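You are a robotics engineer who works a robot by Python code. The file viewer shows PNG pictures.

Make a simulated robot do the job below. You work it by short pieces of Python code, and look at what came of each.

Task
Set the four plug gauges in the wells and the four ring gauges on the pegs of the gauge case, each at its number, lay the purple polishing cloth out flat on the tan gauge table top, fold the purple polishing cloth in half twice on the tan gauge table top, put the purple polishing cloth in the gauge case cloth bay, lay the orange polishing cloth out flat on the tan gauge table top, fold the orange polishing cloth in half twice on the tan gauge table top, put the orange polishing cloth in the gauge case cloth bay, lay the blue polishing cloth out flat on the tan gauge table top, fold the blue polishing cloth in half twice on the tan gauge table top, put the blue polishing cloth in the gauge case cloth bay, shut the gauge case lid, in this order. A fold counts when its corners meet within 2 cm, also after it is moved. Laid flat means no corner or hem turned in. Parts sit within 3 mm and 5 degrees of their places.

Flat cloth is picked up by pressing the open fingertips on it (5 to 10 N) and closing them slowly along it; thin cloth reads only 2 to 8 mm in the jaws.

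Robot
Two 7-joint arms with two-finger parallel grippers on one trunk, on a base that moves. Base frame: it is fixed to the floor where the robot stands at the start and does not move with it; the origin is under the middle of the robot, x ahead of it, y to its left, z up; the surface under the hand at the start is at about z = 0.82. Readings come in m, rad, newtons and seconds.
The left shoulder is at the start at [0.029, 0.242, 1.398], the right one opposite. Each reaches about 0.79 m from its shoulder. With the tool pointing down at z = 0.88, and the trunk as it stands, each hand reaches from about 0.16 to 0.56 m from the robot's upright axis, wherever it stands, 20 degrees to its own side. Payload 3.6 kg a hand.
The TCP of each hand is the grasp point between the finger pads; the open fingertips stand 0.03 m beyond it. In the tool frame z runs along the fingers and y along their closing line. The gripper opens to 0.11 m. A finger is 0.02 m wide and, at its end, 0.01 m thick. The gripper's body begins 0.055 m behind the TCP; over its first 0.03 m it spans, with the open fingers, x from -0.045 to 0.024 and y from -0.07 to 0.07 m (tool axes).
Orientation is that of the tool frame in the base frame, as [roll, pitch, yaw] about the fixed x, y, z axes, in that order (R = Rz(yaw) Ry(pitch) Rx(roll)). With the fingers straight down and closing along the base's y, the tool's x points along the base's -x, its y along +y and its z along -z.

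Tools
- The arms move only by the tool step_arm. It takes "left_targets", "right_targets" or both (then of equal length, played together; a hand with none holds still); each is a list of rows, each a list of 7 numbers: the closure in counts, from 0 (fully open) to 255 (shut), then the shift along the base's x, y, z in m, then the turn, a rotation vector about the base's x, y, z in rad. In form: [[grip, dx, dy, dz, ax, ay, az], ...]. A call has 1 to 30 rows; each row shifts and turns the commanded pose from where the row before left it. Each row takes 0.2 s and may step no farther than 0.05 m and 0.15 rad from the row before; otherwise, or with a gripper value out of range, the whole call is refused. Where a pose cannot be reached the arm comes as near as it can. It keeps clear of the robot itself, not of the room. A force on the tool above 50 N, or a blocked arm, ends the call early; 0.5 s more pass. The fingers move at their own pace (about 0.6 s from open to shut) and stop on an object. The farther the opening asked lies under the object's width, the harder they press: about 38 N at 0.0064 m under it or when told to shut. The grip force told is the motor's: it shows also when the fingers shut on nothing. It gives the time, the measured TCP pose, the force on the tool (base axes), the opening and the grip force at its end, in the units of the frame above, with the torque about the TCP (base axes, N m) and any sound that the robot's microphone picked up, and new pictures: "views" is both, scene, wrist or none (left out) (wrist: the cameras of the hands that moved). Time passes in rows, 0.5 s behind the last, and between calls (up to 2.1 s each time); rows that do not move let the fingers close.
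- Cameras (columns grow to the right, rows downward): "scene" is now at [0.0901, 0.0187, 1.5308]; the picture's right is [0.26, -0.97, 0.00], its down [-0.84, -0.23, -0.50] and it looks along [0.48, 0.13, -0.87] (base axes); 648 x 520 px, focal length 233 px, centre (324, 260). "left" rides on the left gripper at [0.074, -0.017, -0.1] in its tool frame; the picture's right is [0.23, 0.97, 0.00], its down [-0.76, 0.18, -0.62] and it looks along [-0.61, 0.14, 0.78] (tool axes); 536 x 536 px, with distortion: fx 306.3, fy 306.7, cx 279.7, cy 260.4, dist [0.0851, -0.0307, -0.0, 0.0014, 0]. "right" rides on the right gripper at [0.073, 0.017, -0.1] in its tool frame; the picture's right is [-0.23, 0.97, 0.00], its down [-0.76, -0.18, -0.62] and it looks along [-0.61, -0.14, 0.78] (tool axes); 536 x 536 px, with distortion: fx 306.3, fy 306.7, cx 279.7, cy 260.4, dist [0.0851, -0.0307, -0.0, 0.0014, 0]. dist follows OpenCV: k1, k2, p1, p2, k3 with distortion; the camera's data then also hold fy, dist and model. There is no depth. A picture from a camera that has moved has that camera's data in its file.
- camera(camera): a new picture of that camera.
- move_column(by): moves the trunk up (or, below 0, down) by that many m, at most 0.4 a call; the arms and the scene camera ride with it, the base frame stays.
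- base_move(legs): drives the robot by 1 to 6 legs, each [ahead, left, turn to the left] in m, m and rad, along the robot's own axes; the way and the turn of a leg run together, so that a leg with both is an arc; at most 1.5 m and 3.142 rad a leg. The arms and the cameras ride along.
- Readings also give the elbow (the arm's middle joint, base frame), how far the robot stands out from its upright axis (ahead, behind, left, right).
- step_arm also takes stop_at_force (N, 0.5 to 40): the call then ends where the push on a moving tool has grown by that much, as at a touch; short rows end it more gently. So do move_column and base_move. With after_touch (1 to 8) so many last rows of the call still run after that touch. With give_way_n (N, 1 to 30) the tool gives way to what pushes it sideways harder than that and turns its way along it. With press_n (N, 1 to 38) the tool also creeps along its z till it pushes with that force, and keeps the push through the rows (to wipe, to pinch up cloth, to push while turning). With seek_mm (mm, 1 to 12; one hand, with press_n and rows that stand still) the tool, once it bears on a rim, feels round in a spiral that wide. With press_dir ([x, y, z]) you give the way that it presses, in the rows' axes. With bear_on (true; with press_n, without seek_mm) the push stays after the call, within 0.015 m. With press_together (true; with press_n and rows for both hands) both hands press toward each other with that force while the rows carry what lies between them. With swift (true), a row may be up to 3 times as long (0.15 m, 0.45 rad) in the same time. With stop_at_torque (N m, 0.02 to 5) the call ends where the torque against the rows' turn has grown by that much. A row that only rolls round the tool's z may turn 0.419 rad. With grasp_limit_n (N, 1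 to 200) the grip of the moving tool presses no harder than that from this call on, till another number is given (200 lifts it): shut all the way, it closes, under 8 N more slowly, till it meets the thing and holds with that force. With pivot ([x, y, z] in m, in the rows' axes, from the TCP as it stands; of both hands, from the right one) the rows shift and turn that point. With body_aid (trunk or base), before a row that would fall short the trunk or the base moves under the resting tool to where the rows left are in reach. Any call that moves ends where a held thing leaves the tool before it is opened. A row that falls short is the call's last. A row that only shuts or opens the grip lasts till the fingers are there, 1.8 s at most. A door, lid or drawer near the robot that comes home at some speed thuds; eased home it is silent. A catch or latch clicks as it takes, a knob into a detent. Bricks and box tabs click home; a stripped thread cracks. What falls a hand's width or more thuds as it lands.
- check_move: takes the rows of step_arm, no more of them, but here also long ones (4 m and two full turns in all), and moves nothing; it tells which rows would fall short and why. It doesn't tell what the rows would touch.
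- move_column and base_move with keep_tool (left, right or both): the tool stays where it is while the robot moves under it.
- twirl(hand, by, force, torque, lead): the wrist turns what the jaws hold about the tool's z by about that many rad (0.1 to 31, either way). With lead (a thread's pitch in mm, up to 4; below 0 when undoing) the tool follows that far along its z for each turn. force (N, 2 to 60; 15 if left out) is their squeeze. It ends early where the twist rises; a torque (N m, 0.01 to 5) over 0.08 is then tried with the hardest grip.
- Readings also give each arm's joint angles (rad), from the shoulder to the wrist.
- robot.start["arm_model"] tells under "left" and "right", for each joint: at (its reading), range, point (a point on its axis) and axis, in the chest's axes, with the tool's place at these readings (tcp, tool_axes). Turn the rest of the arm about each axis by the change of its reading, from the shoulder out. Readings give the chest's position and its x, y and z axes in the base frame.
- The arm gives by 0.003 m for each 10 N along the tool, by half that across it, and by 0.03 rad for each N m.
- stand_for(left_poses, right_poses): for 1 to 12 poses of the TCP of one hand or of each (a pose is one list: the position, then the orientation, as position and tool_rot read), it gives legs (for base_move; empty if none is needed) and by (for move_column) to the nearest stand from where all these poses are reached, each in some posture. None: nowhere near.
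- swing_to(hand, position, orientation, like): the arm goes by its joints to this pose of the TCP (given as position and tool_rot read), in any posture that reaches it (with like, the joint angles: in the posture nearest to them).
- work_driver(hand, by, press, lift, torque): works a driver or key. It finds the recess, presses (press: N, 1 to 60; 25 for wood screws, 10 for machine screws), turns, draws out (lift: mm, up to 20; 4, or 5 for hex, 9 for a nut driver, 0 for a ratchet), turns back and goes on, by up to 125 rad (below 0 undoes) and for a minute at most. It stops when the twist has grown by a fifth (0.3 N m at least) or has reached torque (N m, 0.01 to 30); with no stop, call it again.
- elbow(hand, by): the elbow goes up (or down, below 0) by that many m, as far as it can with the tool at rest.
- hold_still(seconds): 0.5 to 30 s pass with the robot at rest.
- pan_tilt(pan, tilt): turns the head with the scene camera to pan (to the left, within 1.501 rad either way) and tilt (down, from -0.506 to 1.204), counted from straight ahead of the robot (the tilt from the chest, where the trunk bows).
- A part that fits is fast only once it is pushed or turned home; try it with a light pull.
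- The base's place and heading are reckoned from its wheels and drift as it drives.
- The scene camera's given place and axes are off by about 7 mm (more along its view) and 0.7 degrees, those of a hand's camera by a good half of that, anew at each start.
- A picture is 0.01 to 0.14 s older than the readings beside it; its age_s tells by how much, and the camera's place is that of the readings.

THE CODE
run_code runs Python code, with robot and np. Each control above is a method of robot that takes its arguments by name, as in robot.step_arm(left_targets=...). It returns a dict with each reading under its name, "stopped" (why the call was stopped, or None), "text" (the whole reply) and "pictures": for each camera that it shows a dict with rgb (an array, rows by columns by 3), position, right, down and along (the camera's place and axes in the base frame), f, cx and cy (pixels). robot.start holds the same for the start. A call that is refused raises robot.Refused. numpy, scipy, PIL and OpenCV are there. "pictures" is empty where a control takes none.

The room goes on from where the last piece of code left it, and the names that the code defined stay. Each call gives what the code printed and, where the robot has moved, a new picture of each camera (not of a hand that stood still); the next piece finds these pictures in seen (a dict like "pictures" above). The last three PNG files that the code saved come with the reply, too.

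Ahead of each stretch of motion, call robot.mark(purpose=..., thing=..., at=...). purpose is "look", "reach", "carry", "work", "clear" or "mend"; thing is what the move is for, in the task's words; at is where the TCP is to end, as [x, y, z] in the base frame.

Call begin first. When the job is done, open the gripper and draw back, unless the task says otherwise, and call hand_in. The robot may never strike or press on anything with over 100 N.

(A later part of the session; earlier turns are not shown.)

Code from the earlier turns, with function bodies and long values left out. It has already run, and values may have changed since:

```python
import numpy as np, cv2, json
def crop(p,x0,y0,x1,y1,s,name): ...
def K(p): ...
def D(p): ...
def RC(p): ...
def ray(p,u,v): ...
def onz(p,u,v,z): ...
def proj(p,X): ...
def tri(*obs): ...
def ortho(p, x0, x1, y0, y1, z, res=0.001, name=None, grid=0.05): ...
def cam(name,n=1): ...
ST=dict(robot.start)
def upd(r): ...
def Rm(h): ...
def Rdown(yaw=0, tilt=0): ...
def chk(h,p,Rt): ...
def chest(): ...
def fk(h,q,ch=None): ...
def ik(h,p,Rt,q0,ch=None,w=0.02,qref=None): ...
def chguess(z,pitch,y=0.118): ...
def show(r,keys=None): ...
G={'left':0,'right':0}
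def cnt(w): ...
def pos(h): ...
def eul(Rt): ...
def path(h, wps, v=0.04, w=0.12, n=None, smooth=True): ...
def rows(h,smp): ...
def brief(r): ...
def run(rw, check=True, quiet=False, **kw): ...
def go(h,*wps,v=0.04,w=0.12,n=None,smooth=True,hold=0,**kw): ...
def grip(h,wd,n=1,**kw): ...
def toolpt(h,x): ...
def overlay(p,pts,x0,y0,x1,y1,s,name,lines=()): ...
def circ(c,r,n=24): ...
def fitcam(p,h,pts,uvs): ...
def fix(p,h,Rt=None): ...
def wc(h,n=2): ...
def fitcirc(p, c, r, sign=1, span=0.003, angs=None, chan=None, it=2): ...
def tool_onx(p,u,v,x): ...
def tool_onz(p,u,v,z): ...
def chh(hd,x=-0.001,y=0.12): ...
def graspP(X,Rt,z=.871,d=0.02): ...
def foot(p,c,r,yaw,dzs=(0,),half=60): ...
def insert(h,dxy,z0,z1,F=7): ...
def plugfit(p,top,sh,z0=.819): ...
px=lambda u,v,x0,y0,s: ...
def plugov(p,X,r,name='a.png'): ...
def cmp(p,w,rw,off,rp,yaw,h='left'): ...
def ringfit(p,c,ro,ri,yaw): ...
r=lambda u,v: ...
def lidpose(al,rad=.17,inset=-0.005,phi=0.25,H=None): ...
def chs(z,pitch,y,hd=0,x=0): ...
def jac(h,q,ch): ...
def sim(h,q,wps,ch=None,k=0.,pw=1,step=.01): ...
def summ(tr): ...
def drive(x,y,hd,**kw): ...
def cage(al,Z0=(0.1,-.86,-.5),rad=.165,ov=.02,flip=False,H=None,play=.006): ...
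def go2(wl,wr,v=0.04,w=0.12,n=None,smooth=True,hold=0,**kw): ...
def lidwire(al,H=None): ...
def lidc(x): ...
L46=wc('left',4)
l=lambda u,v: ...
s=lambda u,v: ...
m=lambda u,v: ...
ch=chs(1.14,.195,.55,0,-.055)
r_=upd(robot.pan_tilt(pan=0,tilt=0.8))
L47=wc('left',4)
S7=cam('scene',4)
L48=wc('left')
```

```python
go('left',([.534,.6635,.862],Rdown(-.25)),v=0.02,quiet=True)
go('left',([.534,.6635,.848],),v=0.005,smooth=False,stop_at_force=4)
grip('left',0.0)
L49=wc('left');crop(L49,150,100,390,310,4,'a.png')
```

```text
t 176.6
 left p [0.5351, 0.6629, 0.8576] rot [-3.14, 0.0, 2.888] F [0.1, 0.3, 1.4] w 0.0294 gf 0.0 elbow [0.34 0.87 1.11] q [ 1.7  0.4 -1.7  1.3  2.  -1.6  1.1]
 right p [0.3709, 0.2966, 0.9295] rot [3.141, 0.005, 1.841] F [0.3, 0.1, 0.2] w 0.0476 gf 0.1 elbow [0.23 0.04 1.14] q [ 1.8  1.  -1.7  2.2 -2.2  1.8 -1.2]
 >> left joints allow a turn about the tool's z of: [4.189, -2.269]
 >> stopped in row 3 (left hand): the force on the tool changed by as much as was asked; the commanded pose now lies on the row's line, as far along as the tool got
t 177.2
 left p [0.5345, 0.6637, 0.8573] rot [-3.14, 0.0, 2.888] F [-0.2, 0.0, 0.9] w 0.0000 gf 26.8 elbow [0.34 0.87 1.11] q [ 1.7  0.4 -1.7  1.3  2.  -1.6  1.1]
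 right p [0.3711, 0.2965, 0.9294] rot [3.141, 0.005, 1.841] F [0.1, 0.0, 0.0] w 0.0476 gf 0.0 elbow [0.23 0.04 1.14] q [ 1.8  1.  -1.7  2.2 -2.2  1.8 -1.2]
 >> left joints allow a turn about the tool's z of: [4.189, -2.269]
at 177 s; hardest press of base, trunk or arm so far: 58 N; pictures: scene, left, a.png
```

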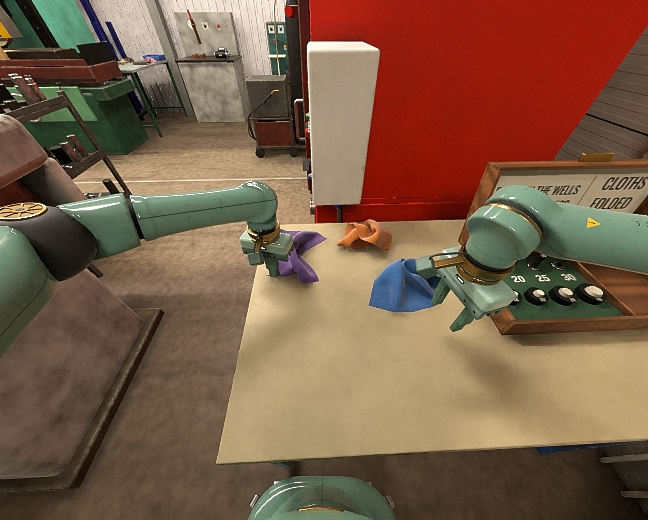

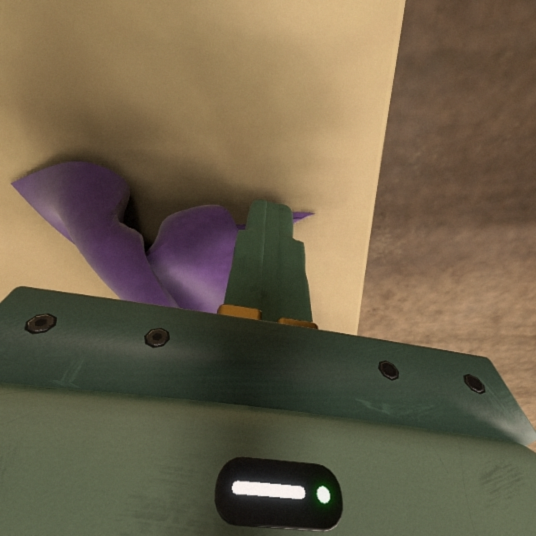

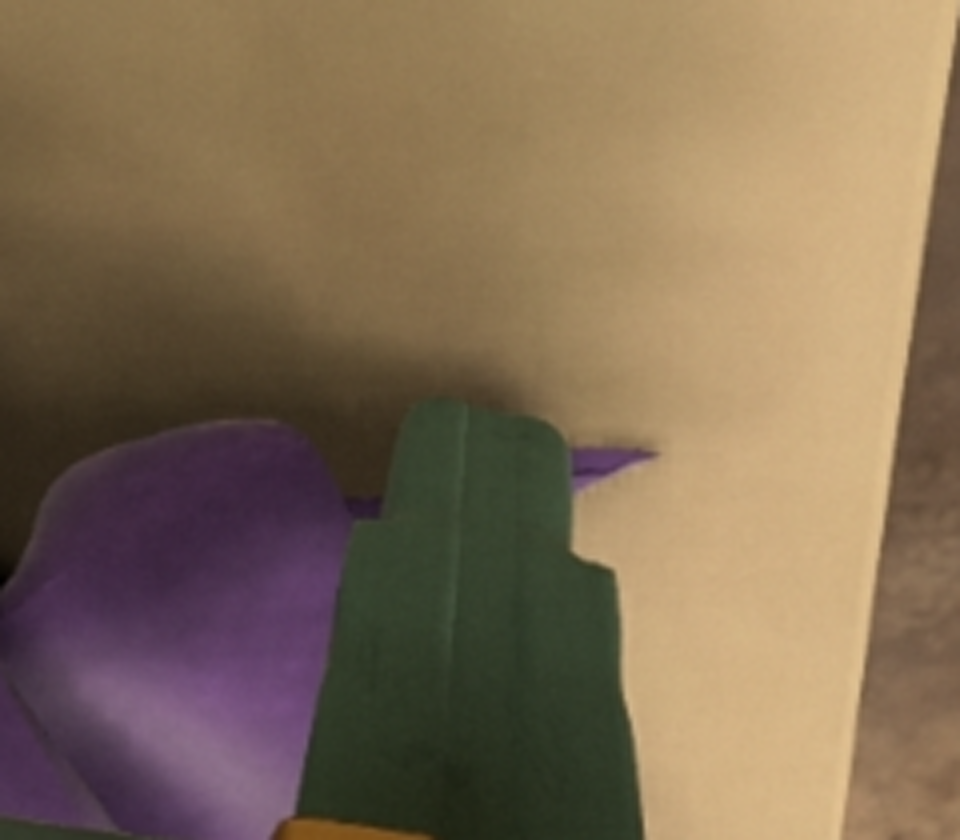

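```python
robot.mark(purpose='mend',thing='purple polishing cloth',at=[.53,.665,.90])
go('left',([.533,.664,.875],None,0.0),([.53,.665,.90],None,.05),v=0.02)
L50=wc('left');crop(L50,30,90,390,320,4,'a.png');ortho(L50,.45,.7,.5,.75,.823,.0003,'b.png',grid=.02);
```

```text
t 178.4
 left p [0.5305, 0.6647, 0.8999] rot [-3.14, 0.0, 2.888] F [0.2, 0.4, 0.3] w 0.0504 gf 0.0 elbow [0.34 0.88 1.14] q [ 1.8  0.4 -1.7  1.4  2.1 -1.7  1.2]
 right p [0.3711, 0.2966, 0.9294] rot [-3.14, 0.005, 1.841] F [0.3, 0.2, 0.2] w 0.0476 gf 0.1 elbow [0.23 0.04 1.14] q [ 1.8  1.  -1.7  2.2 -2.2  1.8 -1.2]
 >> left joints allow a turn about the tool's z of: [4.538, -2.269]
at 178 s; hardest press of base, trunk or arm so far: 58 N; pictures: scene, left, a.png, b.png
```

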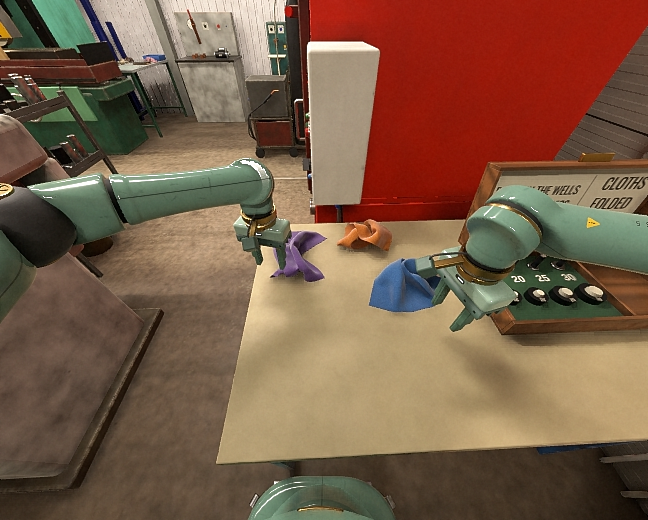

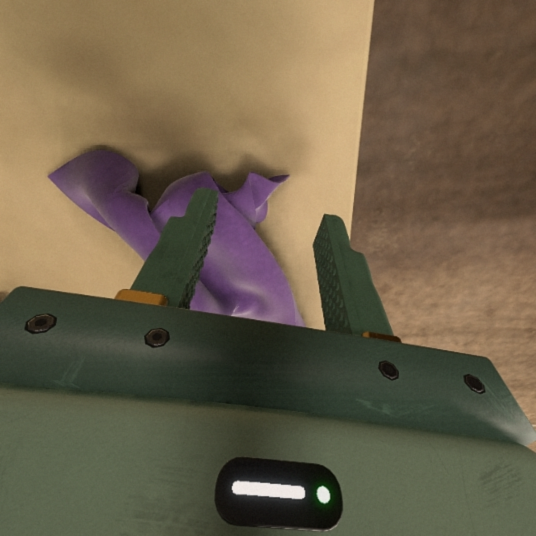

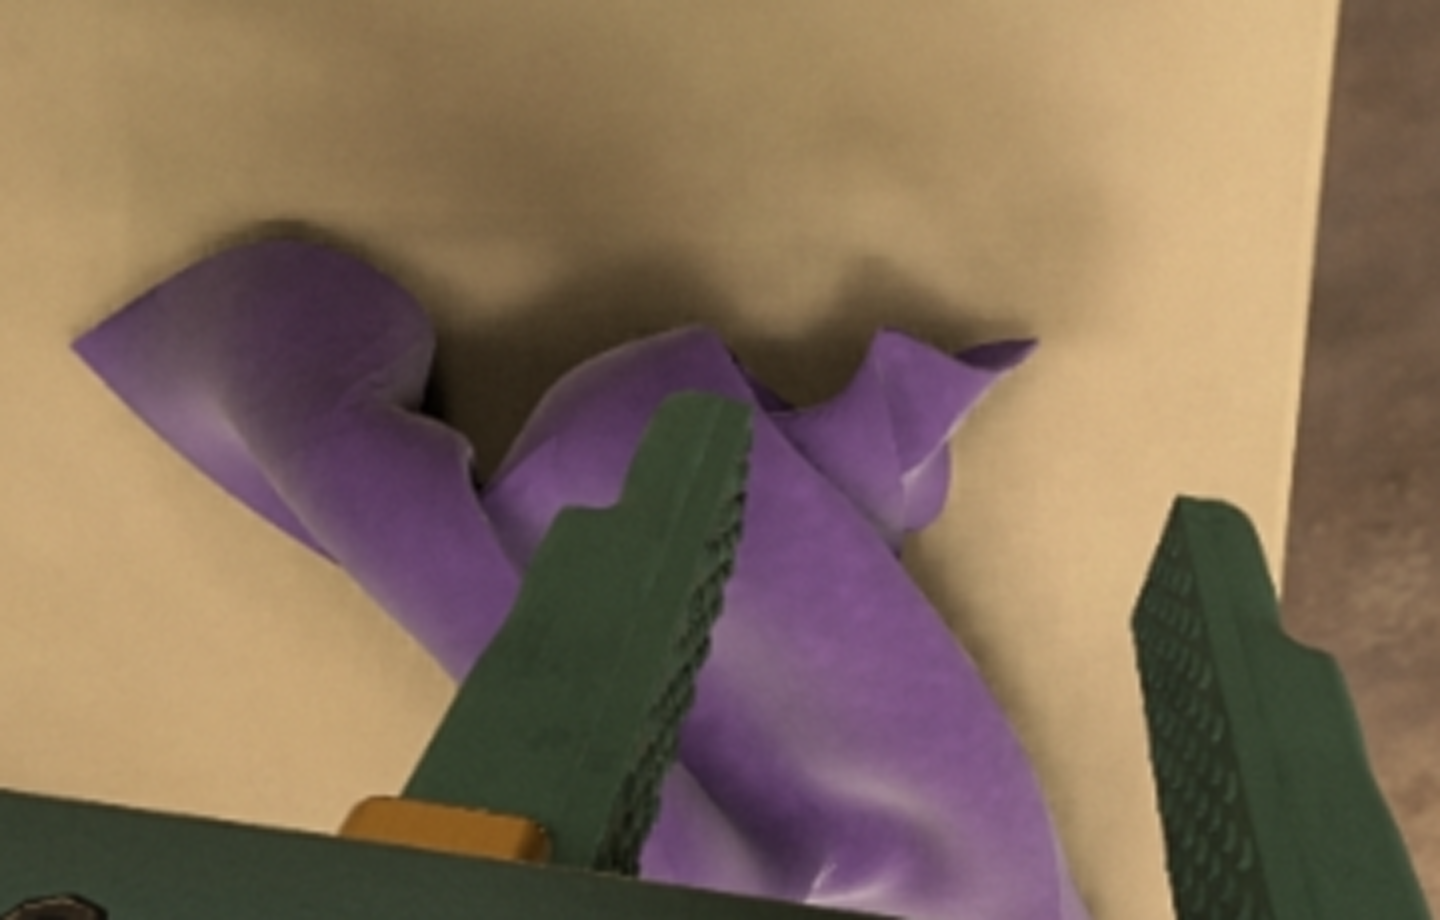

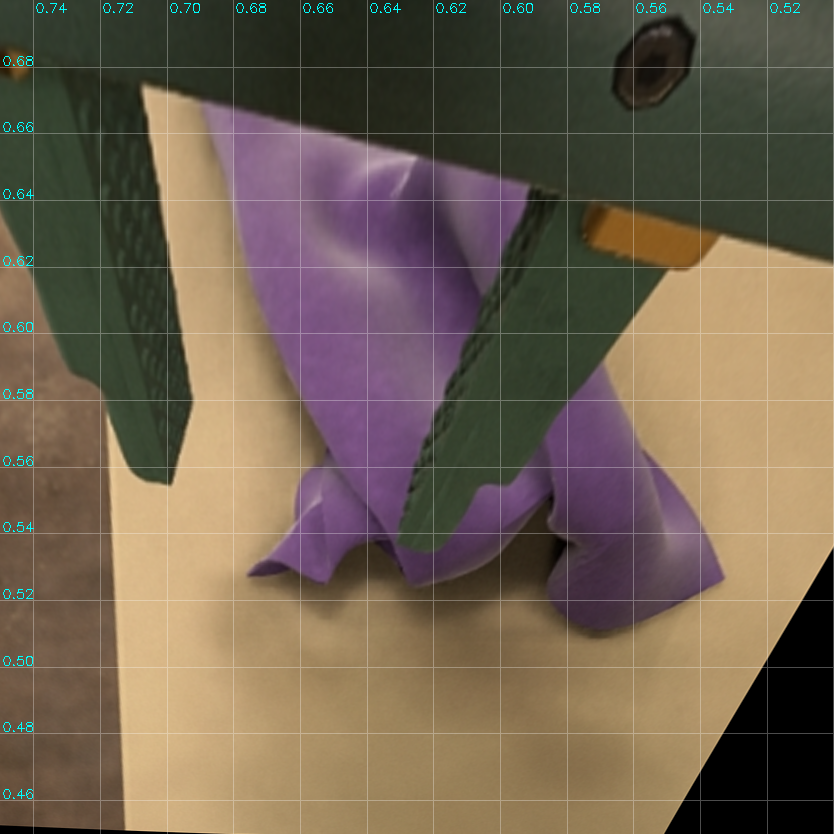

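```python
C1=np.array([.5265,.533,.822]);dg=np.array([np.sin(.3),np.cos(.3),0])
tp=C1+dg*(.006+.018);tp[2]=.90
robot.mark(purpose='reach',thing='purple polishing cloth',at=[tp[0],tp[1],.853])
go2([([.51,.73,.94],Rdown(-.25),.045)],[([.42,.42,.95],Rdown(-.8)),(tp,Rdown(-.3),.036)],v=0.04)
R18=wc('right')
def feet(h,w,z=.823):
    d=pos(h)[2]-z;return [[toolpt(h,[a,s_*(w/2+b),d]) for a,b in((-.01,0),(.01,0),(.01,.01),(-.01,.01),(-.01,0))] for s_ in(-1,1)]
overlay(R18,[],170,80,410,300,5,'a.png',feet('right',.036))
```

```text
t 181.1
 left p [0.5101, 0.7299, 0.9394] rot [-3.141, 0.002, 2.887] F [-0.1, 0.0, -0.3] w 0.0445 gf 0.0 elbow [0.31 0.94 1.16] q [ 1.9  0.6 -1.7  1.5  2.2 -1.8  1.2]
 right p [0.5332, 0.556, 0.9003] rot [3.14, 0.002, 2.843] F [0.2, 0.2, 0.4] w 0.0354 gf 0.0 elbow [0.35 0.34 1.13] q [ 1.8 -0.  -1.8  1.  -2.   1.7 -2.4]
 >> left joints allow a turn about the tool's z of: [4.712, -2.269]
 >> right joints allow a turn about the tool's z of: [5.585, -0.524]
at 181 s; hardest press of base, trunk or arm so far: 58 N; pictures: scene, right, left, a.png
```

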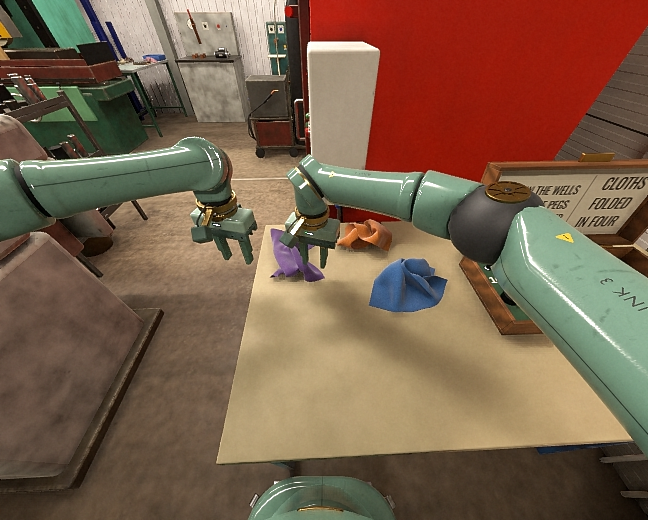

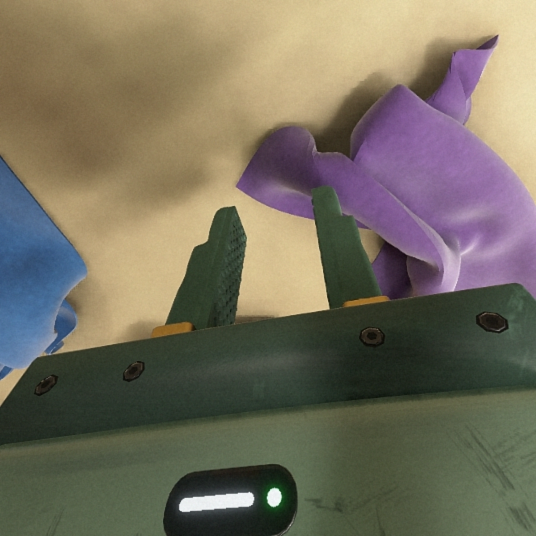

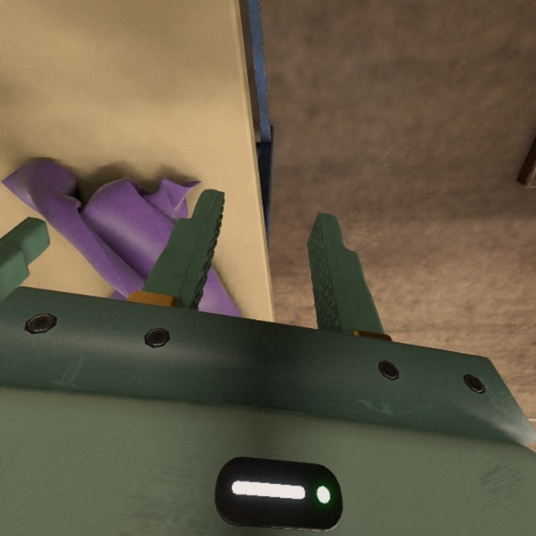

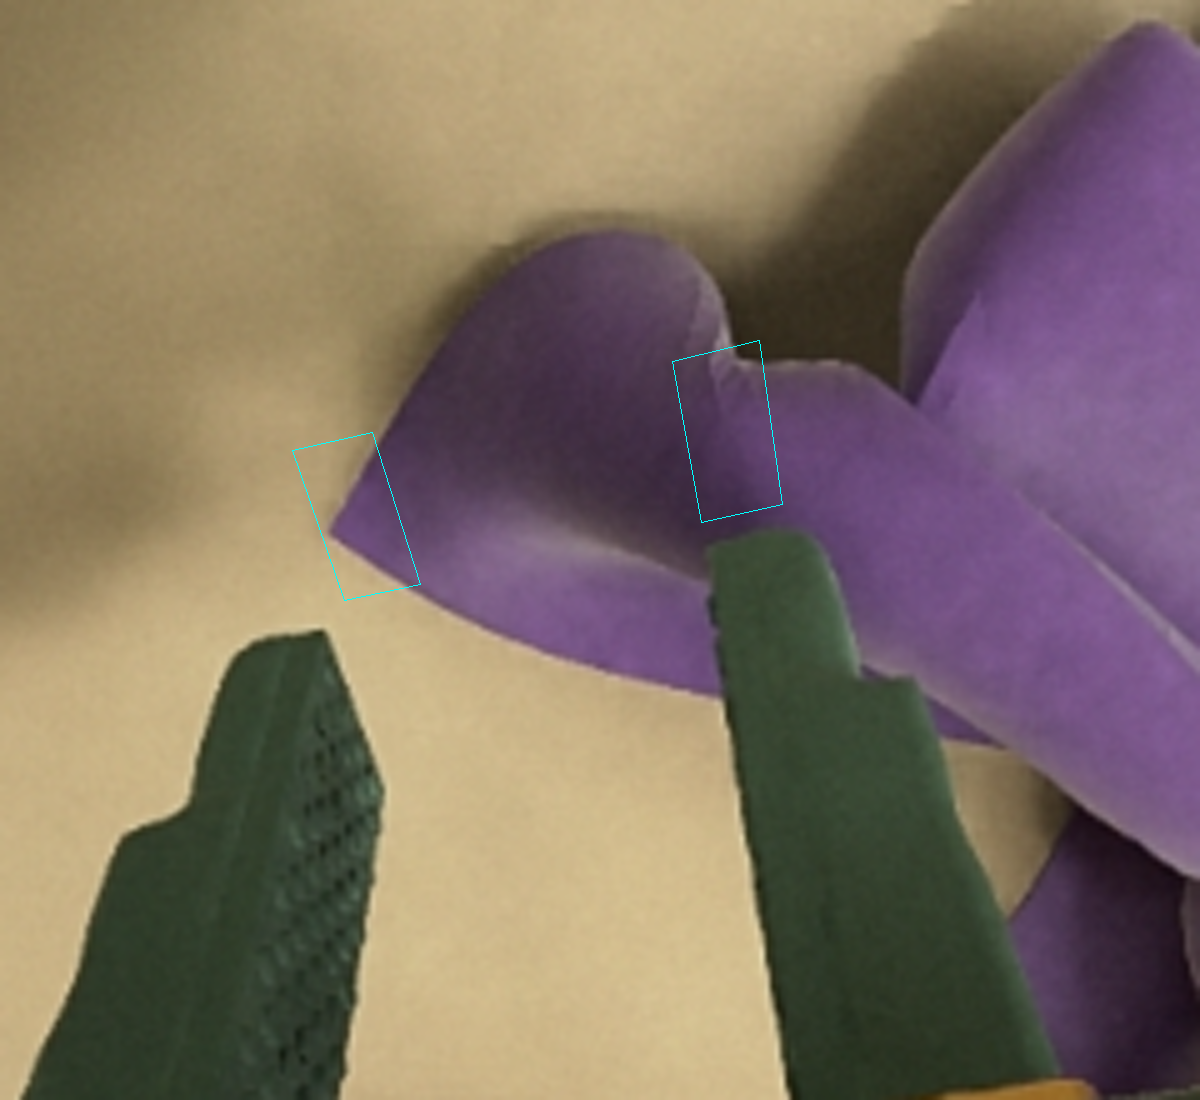

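```python
p=pos('right')
go('right',([p[0],p[1],.86],),v=0.02,quiet=True)
r_=run({'right':[[G['right'],0,0,0,0,0,0]]*4},check=False,press_n=7)
R19=wc('right');crop(R19,170,100,410,320,4,'a.png')
```

```text
t 183.3
 left p [0.5097, 0.7298, 0.9395] rot [-3.141, 0.002, 2.887] F [-0.4, 0.1, -0.2] w 0.0445 gf 0.2 elbow [0.31 0.94 1.16] q [ 1.9  0.6 -1.7  1.5  2.2 -1.8  1.2]
 right p [0.5336, 0.5565, 0.8562] rot [3.137, 0.003, 2.84] F [0.6, -0.7, 7.2] w 0.0354 gf 0.0 elbow [0.35 0.34 1.11] q [ 1.7 -0.1 -1.8  0.9 -2.   1.6 -2.4]
 >> right joints allow a turn about the tool's z of: [5.585, -0.524]
at 183 s; hardest press of base, trunk or arm so far: 58 N; pictures: scene, right, a.png
```

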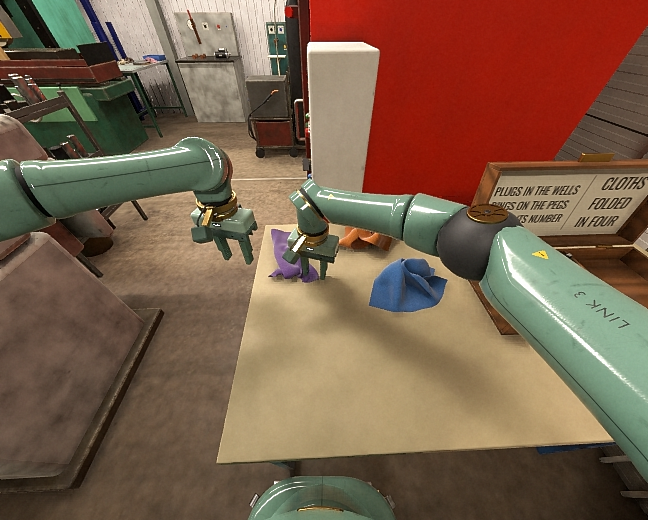

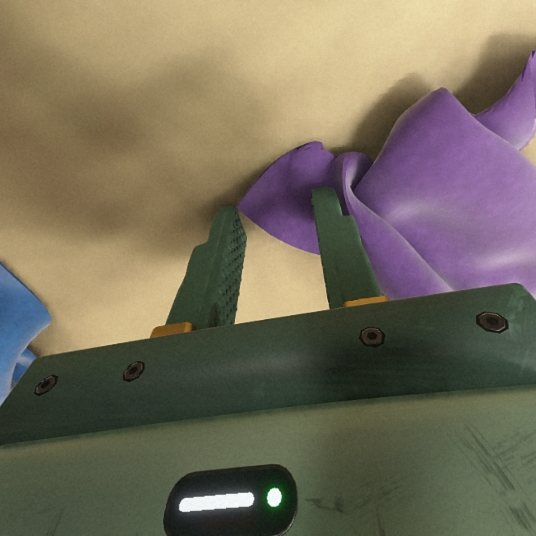

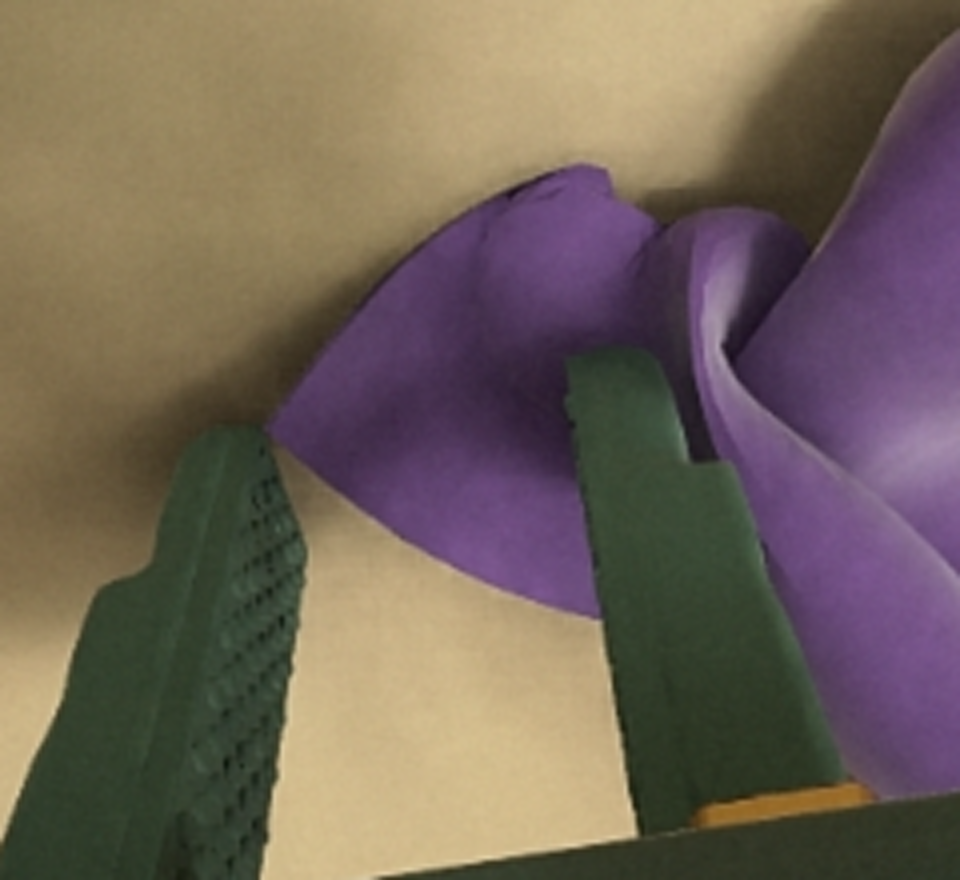

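```python
def pinch(hs,F=7,n=6):
    hs=[hs] if isinstance(hs,str) else hs
    return run({h:[[float(g),0,0,0,0,0,0] for g in np.linspace(G[h],255,n+1)[1:]]+[[255.,0,0,0,0,0,0]] for h in hs},check=False,press_n=F)
r_=pinch('right')
R20_=wc('right');crop(R20_,170,100,410,320,4,'a.png')
```

```text
t 190.1
 left p [0.5098, 0.7298, 0.9396] rot [-3.141, 0.002, 2.887] F [-0.1, 0.2, -0.3] w 0.0445 gf 0.1 elbow [0.31 0.94 1.16] q [ 1.9  0.6 -1.7  1.5  2.2 -1.8  1.2]
 right p [0.5337, 0.5565, 0.8558] rot [3.138, 0.002, 2.843] F [1.0, -0.5, 6.5] w 0.0018 gf 38.2 elbow [0.35 0.34 1.11] q [ 1.7 -0.1 -1.8  0.9 -2.   1.6 -2.4]
 >> right joints allow a turn about the tool's z of: [5.585, -0.524]
at 190 s; hardest press of base, trunk or arm so far: 58 N; pictures: scene, right, a.png
```

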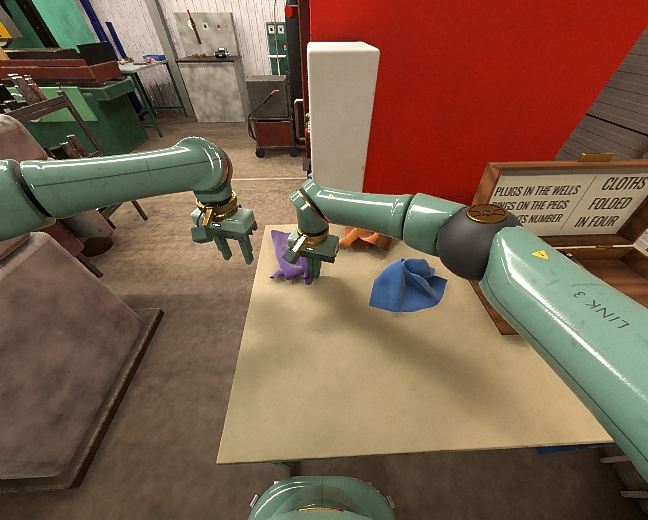

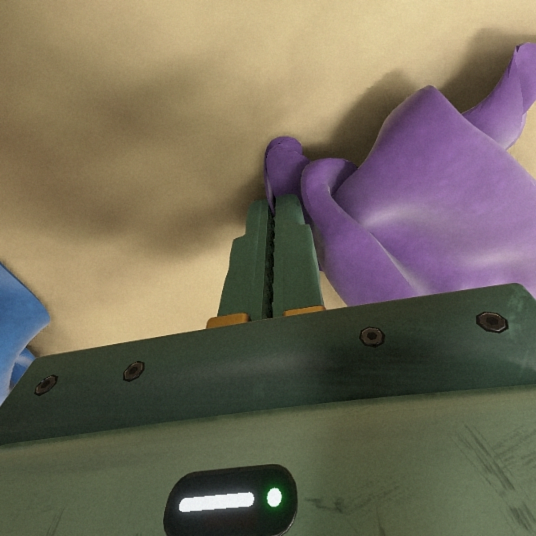

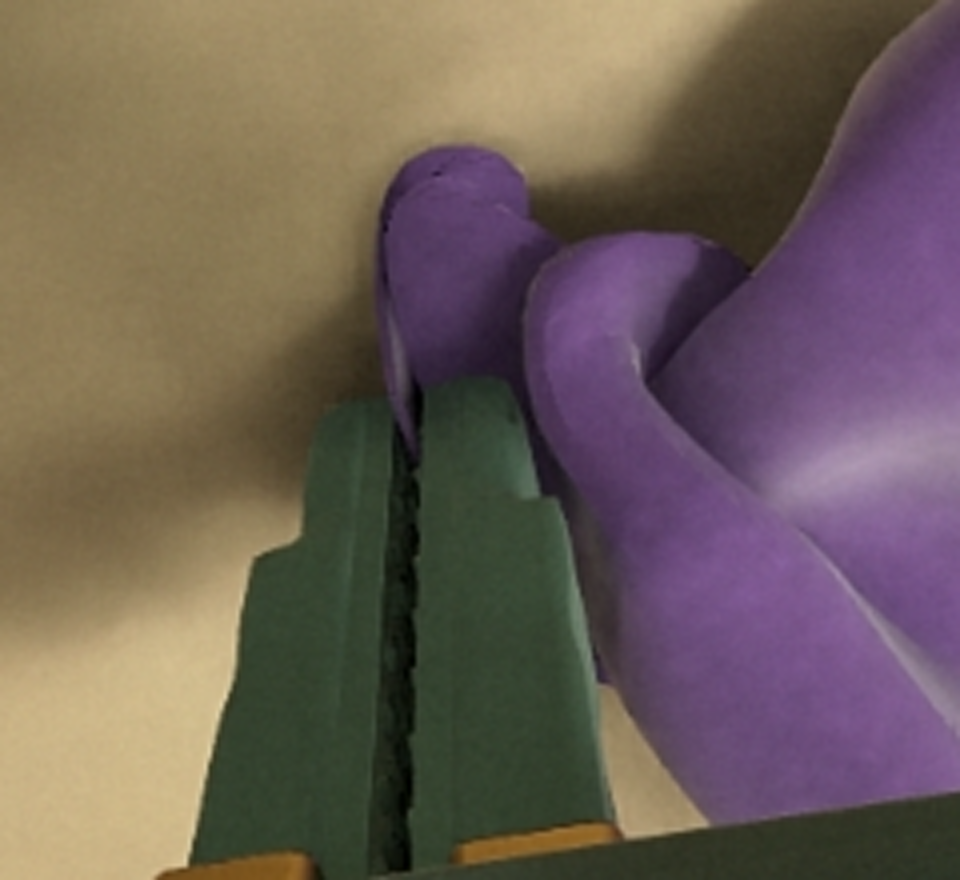

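```python
robot.mark(purpose='work',thing='purple polishing cloth, laid out flat',at=[.42,.47,.90])
go('right',([.525,.55,.885],),([.42,.47,.90],Rdown(-.5)),v=0.025)
L51=wc('left');R21=wc('right');S8=cam('scene',3);crop(S8,250,200,400,340,8,'a.png')
```

```text
t 192.3
 left p [0.5101, 0.7299, 0.9393] rot [-3.141, 0.002, 2.887] F [-0.3, 0.3, 0.2] w 0.0445 gf 0.1 elbow [0.31 0.94 1.16] q [ 1.9  0.6 -1.7  1.5  2.2 -1.8  1.2]
 right p [0.4202, 0.4691, 0.8979] rot [3.138, 0.0, 2.642] F [0.6, 0.4, 0.0] w 0.0018 gf 37.7 elbow [0.34 0.2  1.14] q [ 1.8  0.4 -1.8  1.8 -2.1  1.7 -1.8]
 >> right joints allow a turn about the tool's z of: [5.236, -1.222]
at 192 s; hardest press of base, trunk or arm so far: 58 N; pictures: scene, right, a.png
```

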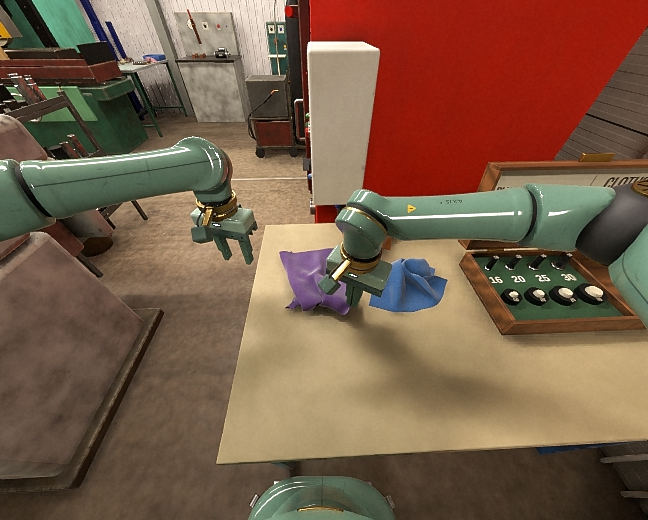

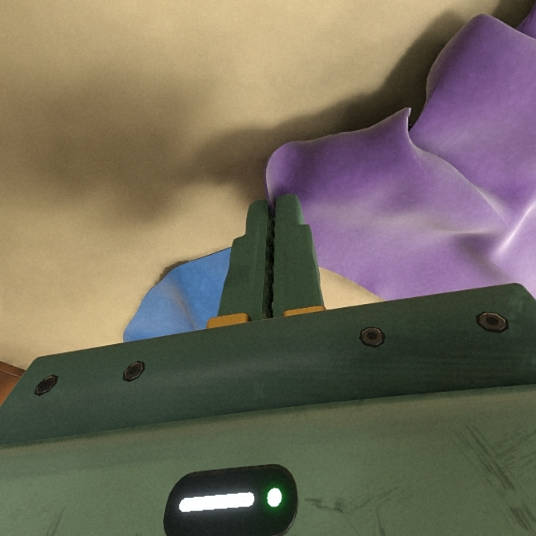

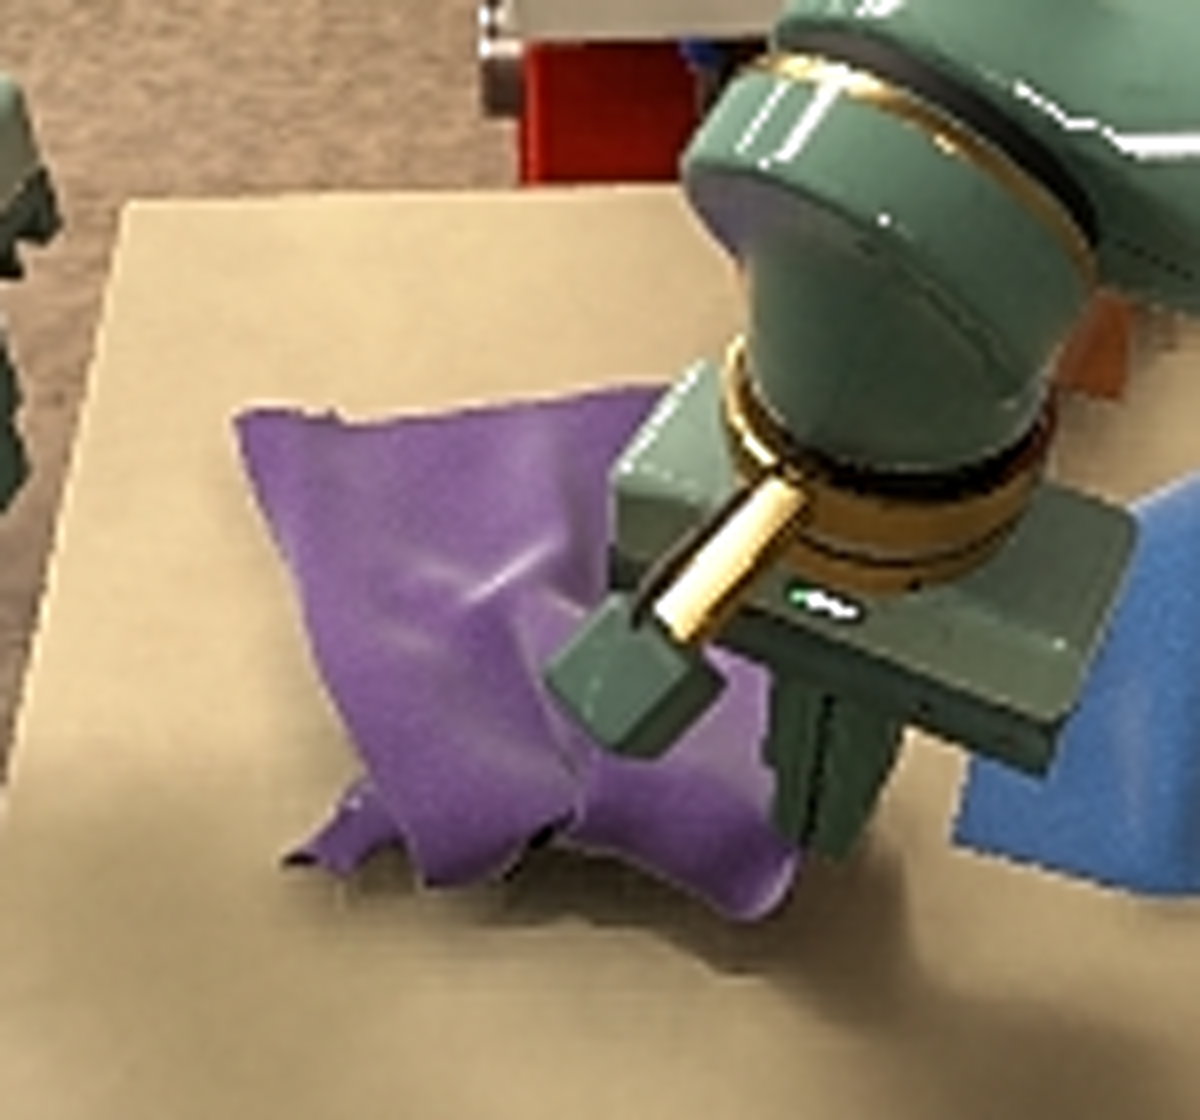

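```python
print(onz(S8,*px(283,861,250,200,8),.823),onz(S8,*px(425,885,250,200,8),.84),onz(S8,*px(236,414,250,200,8),.823))
robot.mark(purpose='reach',thing='purple polishing cloth',at=[.45,.61,.853])
go('left',([.45,.64,.925],Rdown(-.1),.045),v=0.035)
L52=wc('left',3);crop(L52,30,60,390,320,4,'a.png');R21=wc('right',3);crop(R21,240,0,536,300,4,'b.png')
```

```text
[0.4372 0.6253 0.823 ] [0.4184 0.5817 0.84  ] [0.6254 0.6638 0.823 ]
t 193.8
 left p [0.4492, 0.6402, 0.9248] rot [3.136, -0.002, 3.046] F [-0.4, 0.3, -0.1] w 0.0445 gf 0.0 elbow [0.33 0.9  1.17] q [ 1.9  0.5 -1.8  1.7  2.2 -1.7  1.6]
 right p [0.4197, 0.4698, 0.8972] rot [3.138, 0.0, 2.642] F [0.6, 0.3, -0.1] w 0.0018 gf 37.9 elbow [0.34 0.2  1.14] q [ 1.8  0.4 -1.8  1.8 -2.1  1.7 -1.8]
 >> left joints allow a turn about the tool's z of: [5.236, -1.92]
at 194 s; hardest press of base, trunk or arm so far: 58 N; pictures: scene, left, a.png, b.png
```

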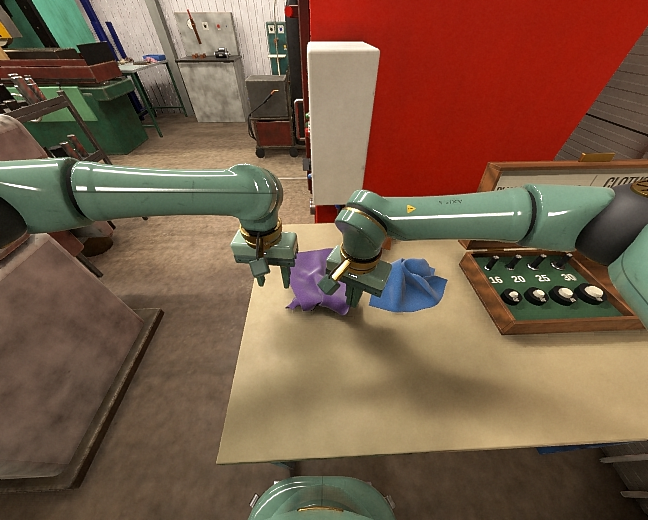

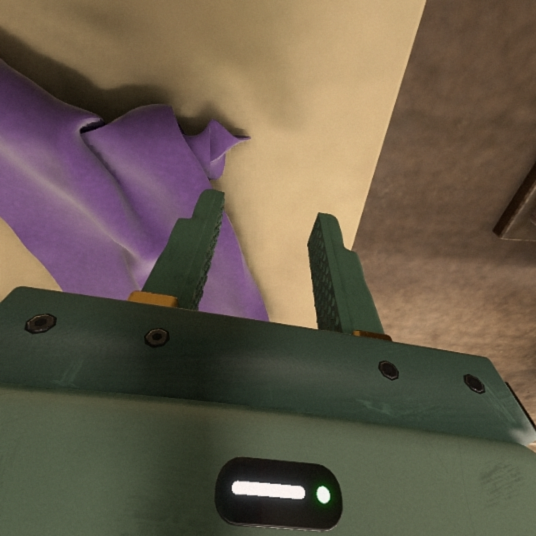

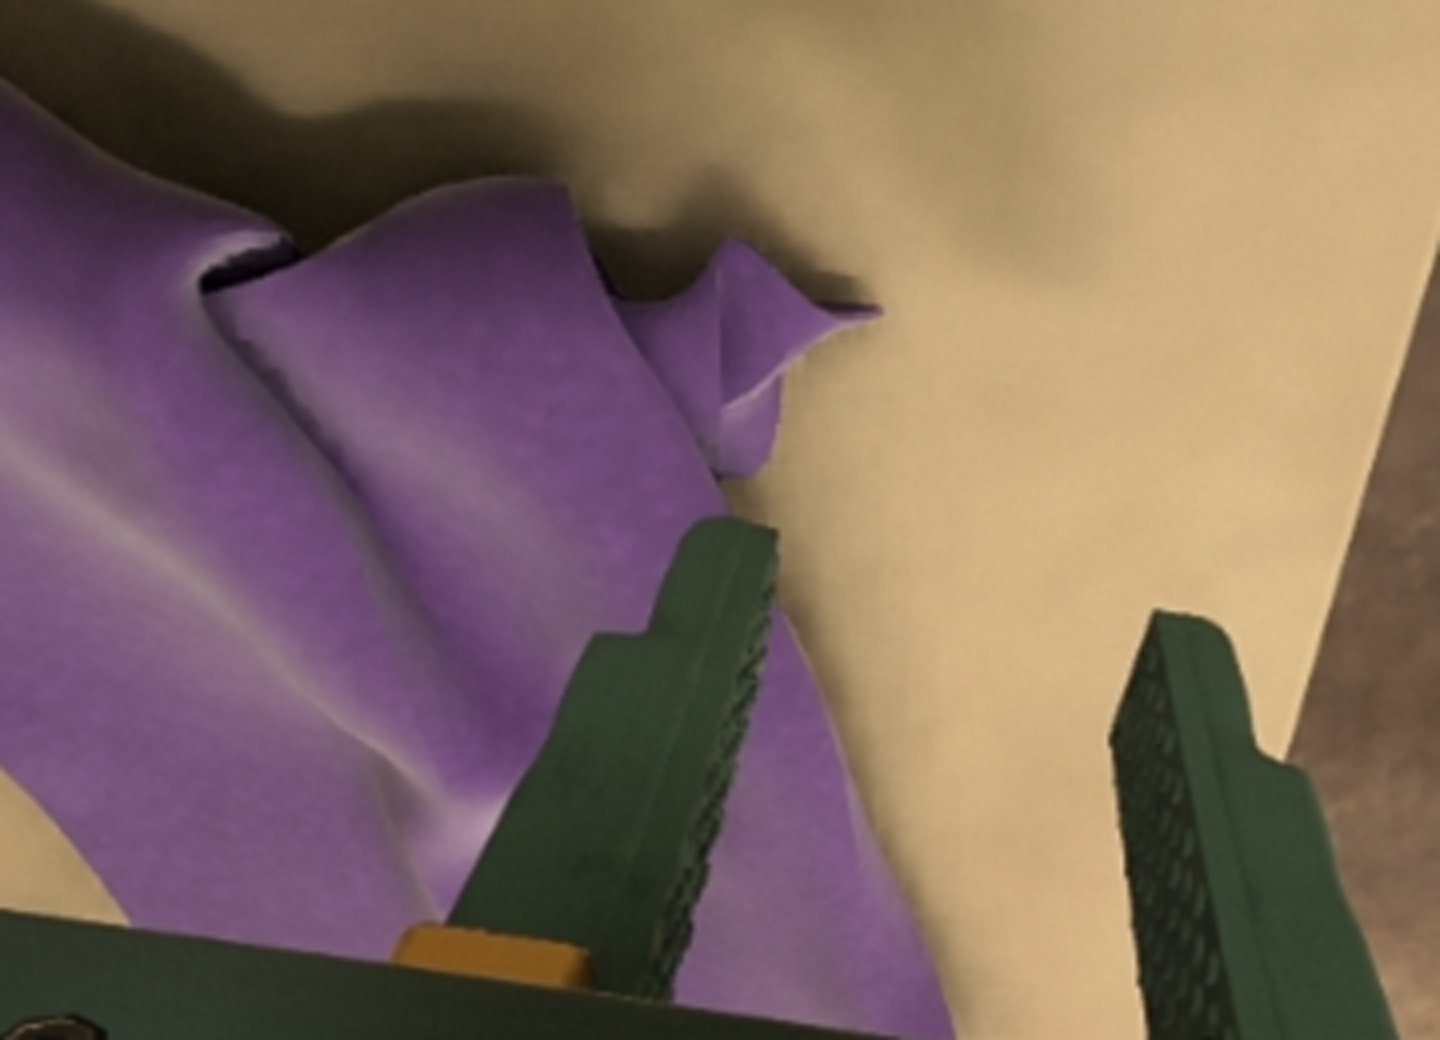

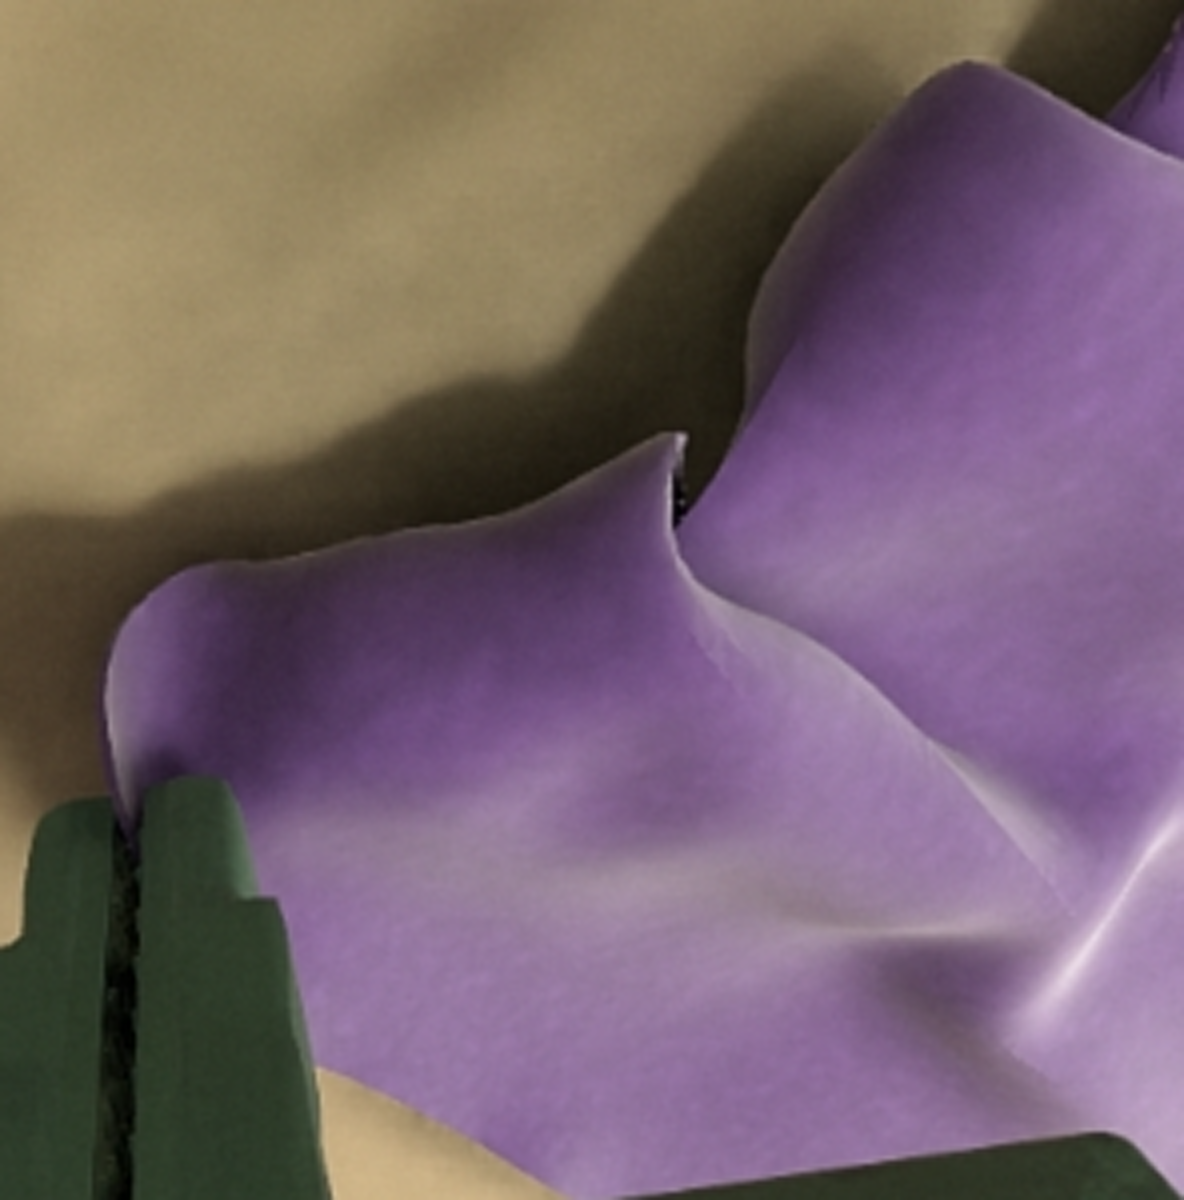

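```python
l=lambda u,v:(L52,*px(u,v,30,60,4));s=lambda u,v:(S8,*px(u,v,250,200,8));r=lambda u,v:(R21,*px(u,v,240,0,4))
print('tip',tri(l(884,313),s(283,861)));print('knee',tri(l(731,237),s(340,878)));print('pleat',tri(l(567,186),r(972,61)),tri(l(567,186),s(425,885)))
print('back',onz(L52,*px(745,478,30,60,4),.825),'edge',onz(L52,*px(722,490,30,60,4),.836),onz(L52,*px(820,680,30,60,4),.832))
c=np.array([.4415,.613,.823]);Rt=Rdown(-.98)
ft=[[c+Rt.apply([a,s_*(.026+b),0]) for a,b in((-.01,0),(.01,0),(.01,.01),(-.01,.01),(-.01,0))] for s_ in(-1,1)]
overlay(L52,[],130,60,330,240,6,'a.png',ft+[[q+[0,0,.014] for q in f_] for f_ in ft])
```

```text
tip (array([0.4337, 0.6254, 0.8272]), [0.0011, 0.0011])
knee (array([0.4215, 0.6053, 0.8393]), [0.0005, 0.0005])
pleat (array([0.4215, 0.5807, 0.8317]), [0.0008, 0.0008]) (array([0.4195, 0.5822, 0.8376]), [0.0004, 0.0004])
back [0.4639 0.6045 0.825 ] edge [0.4613 0.6024 0.836 ] [0.4987 0.6193 0.832 ]
at 194 s; hardest press of base, trunk or arm so far: 58 N; pictures: a.png
```

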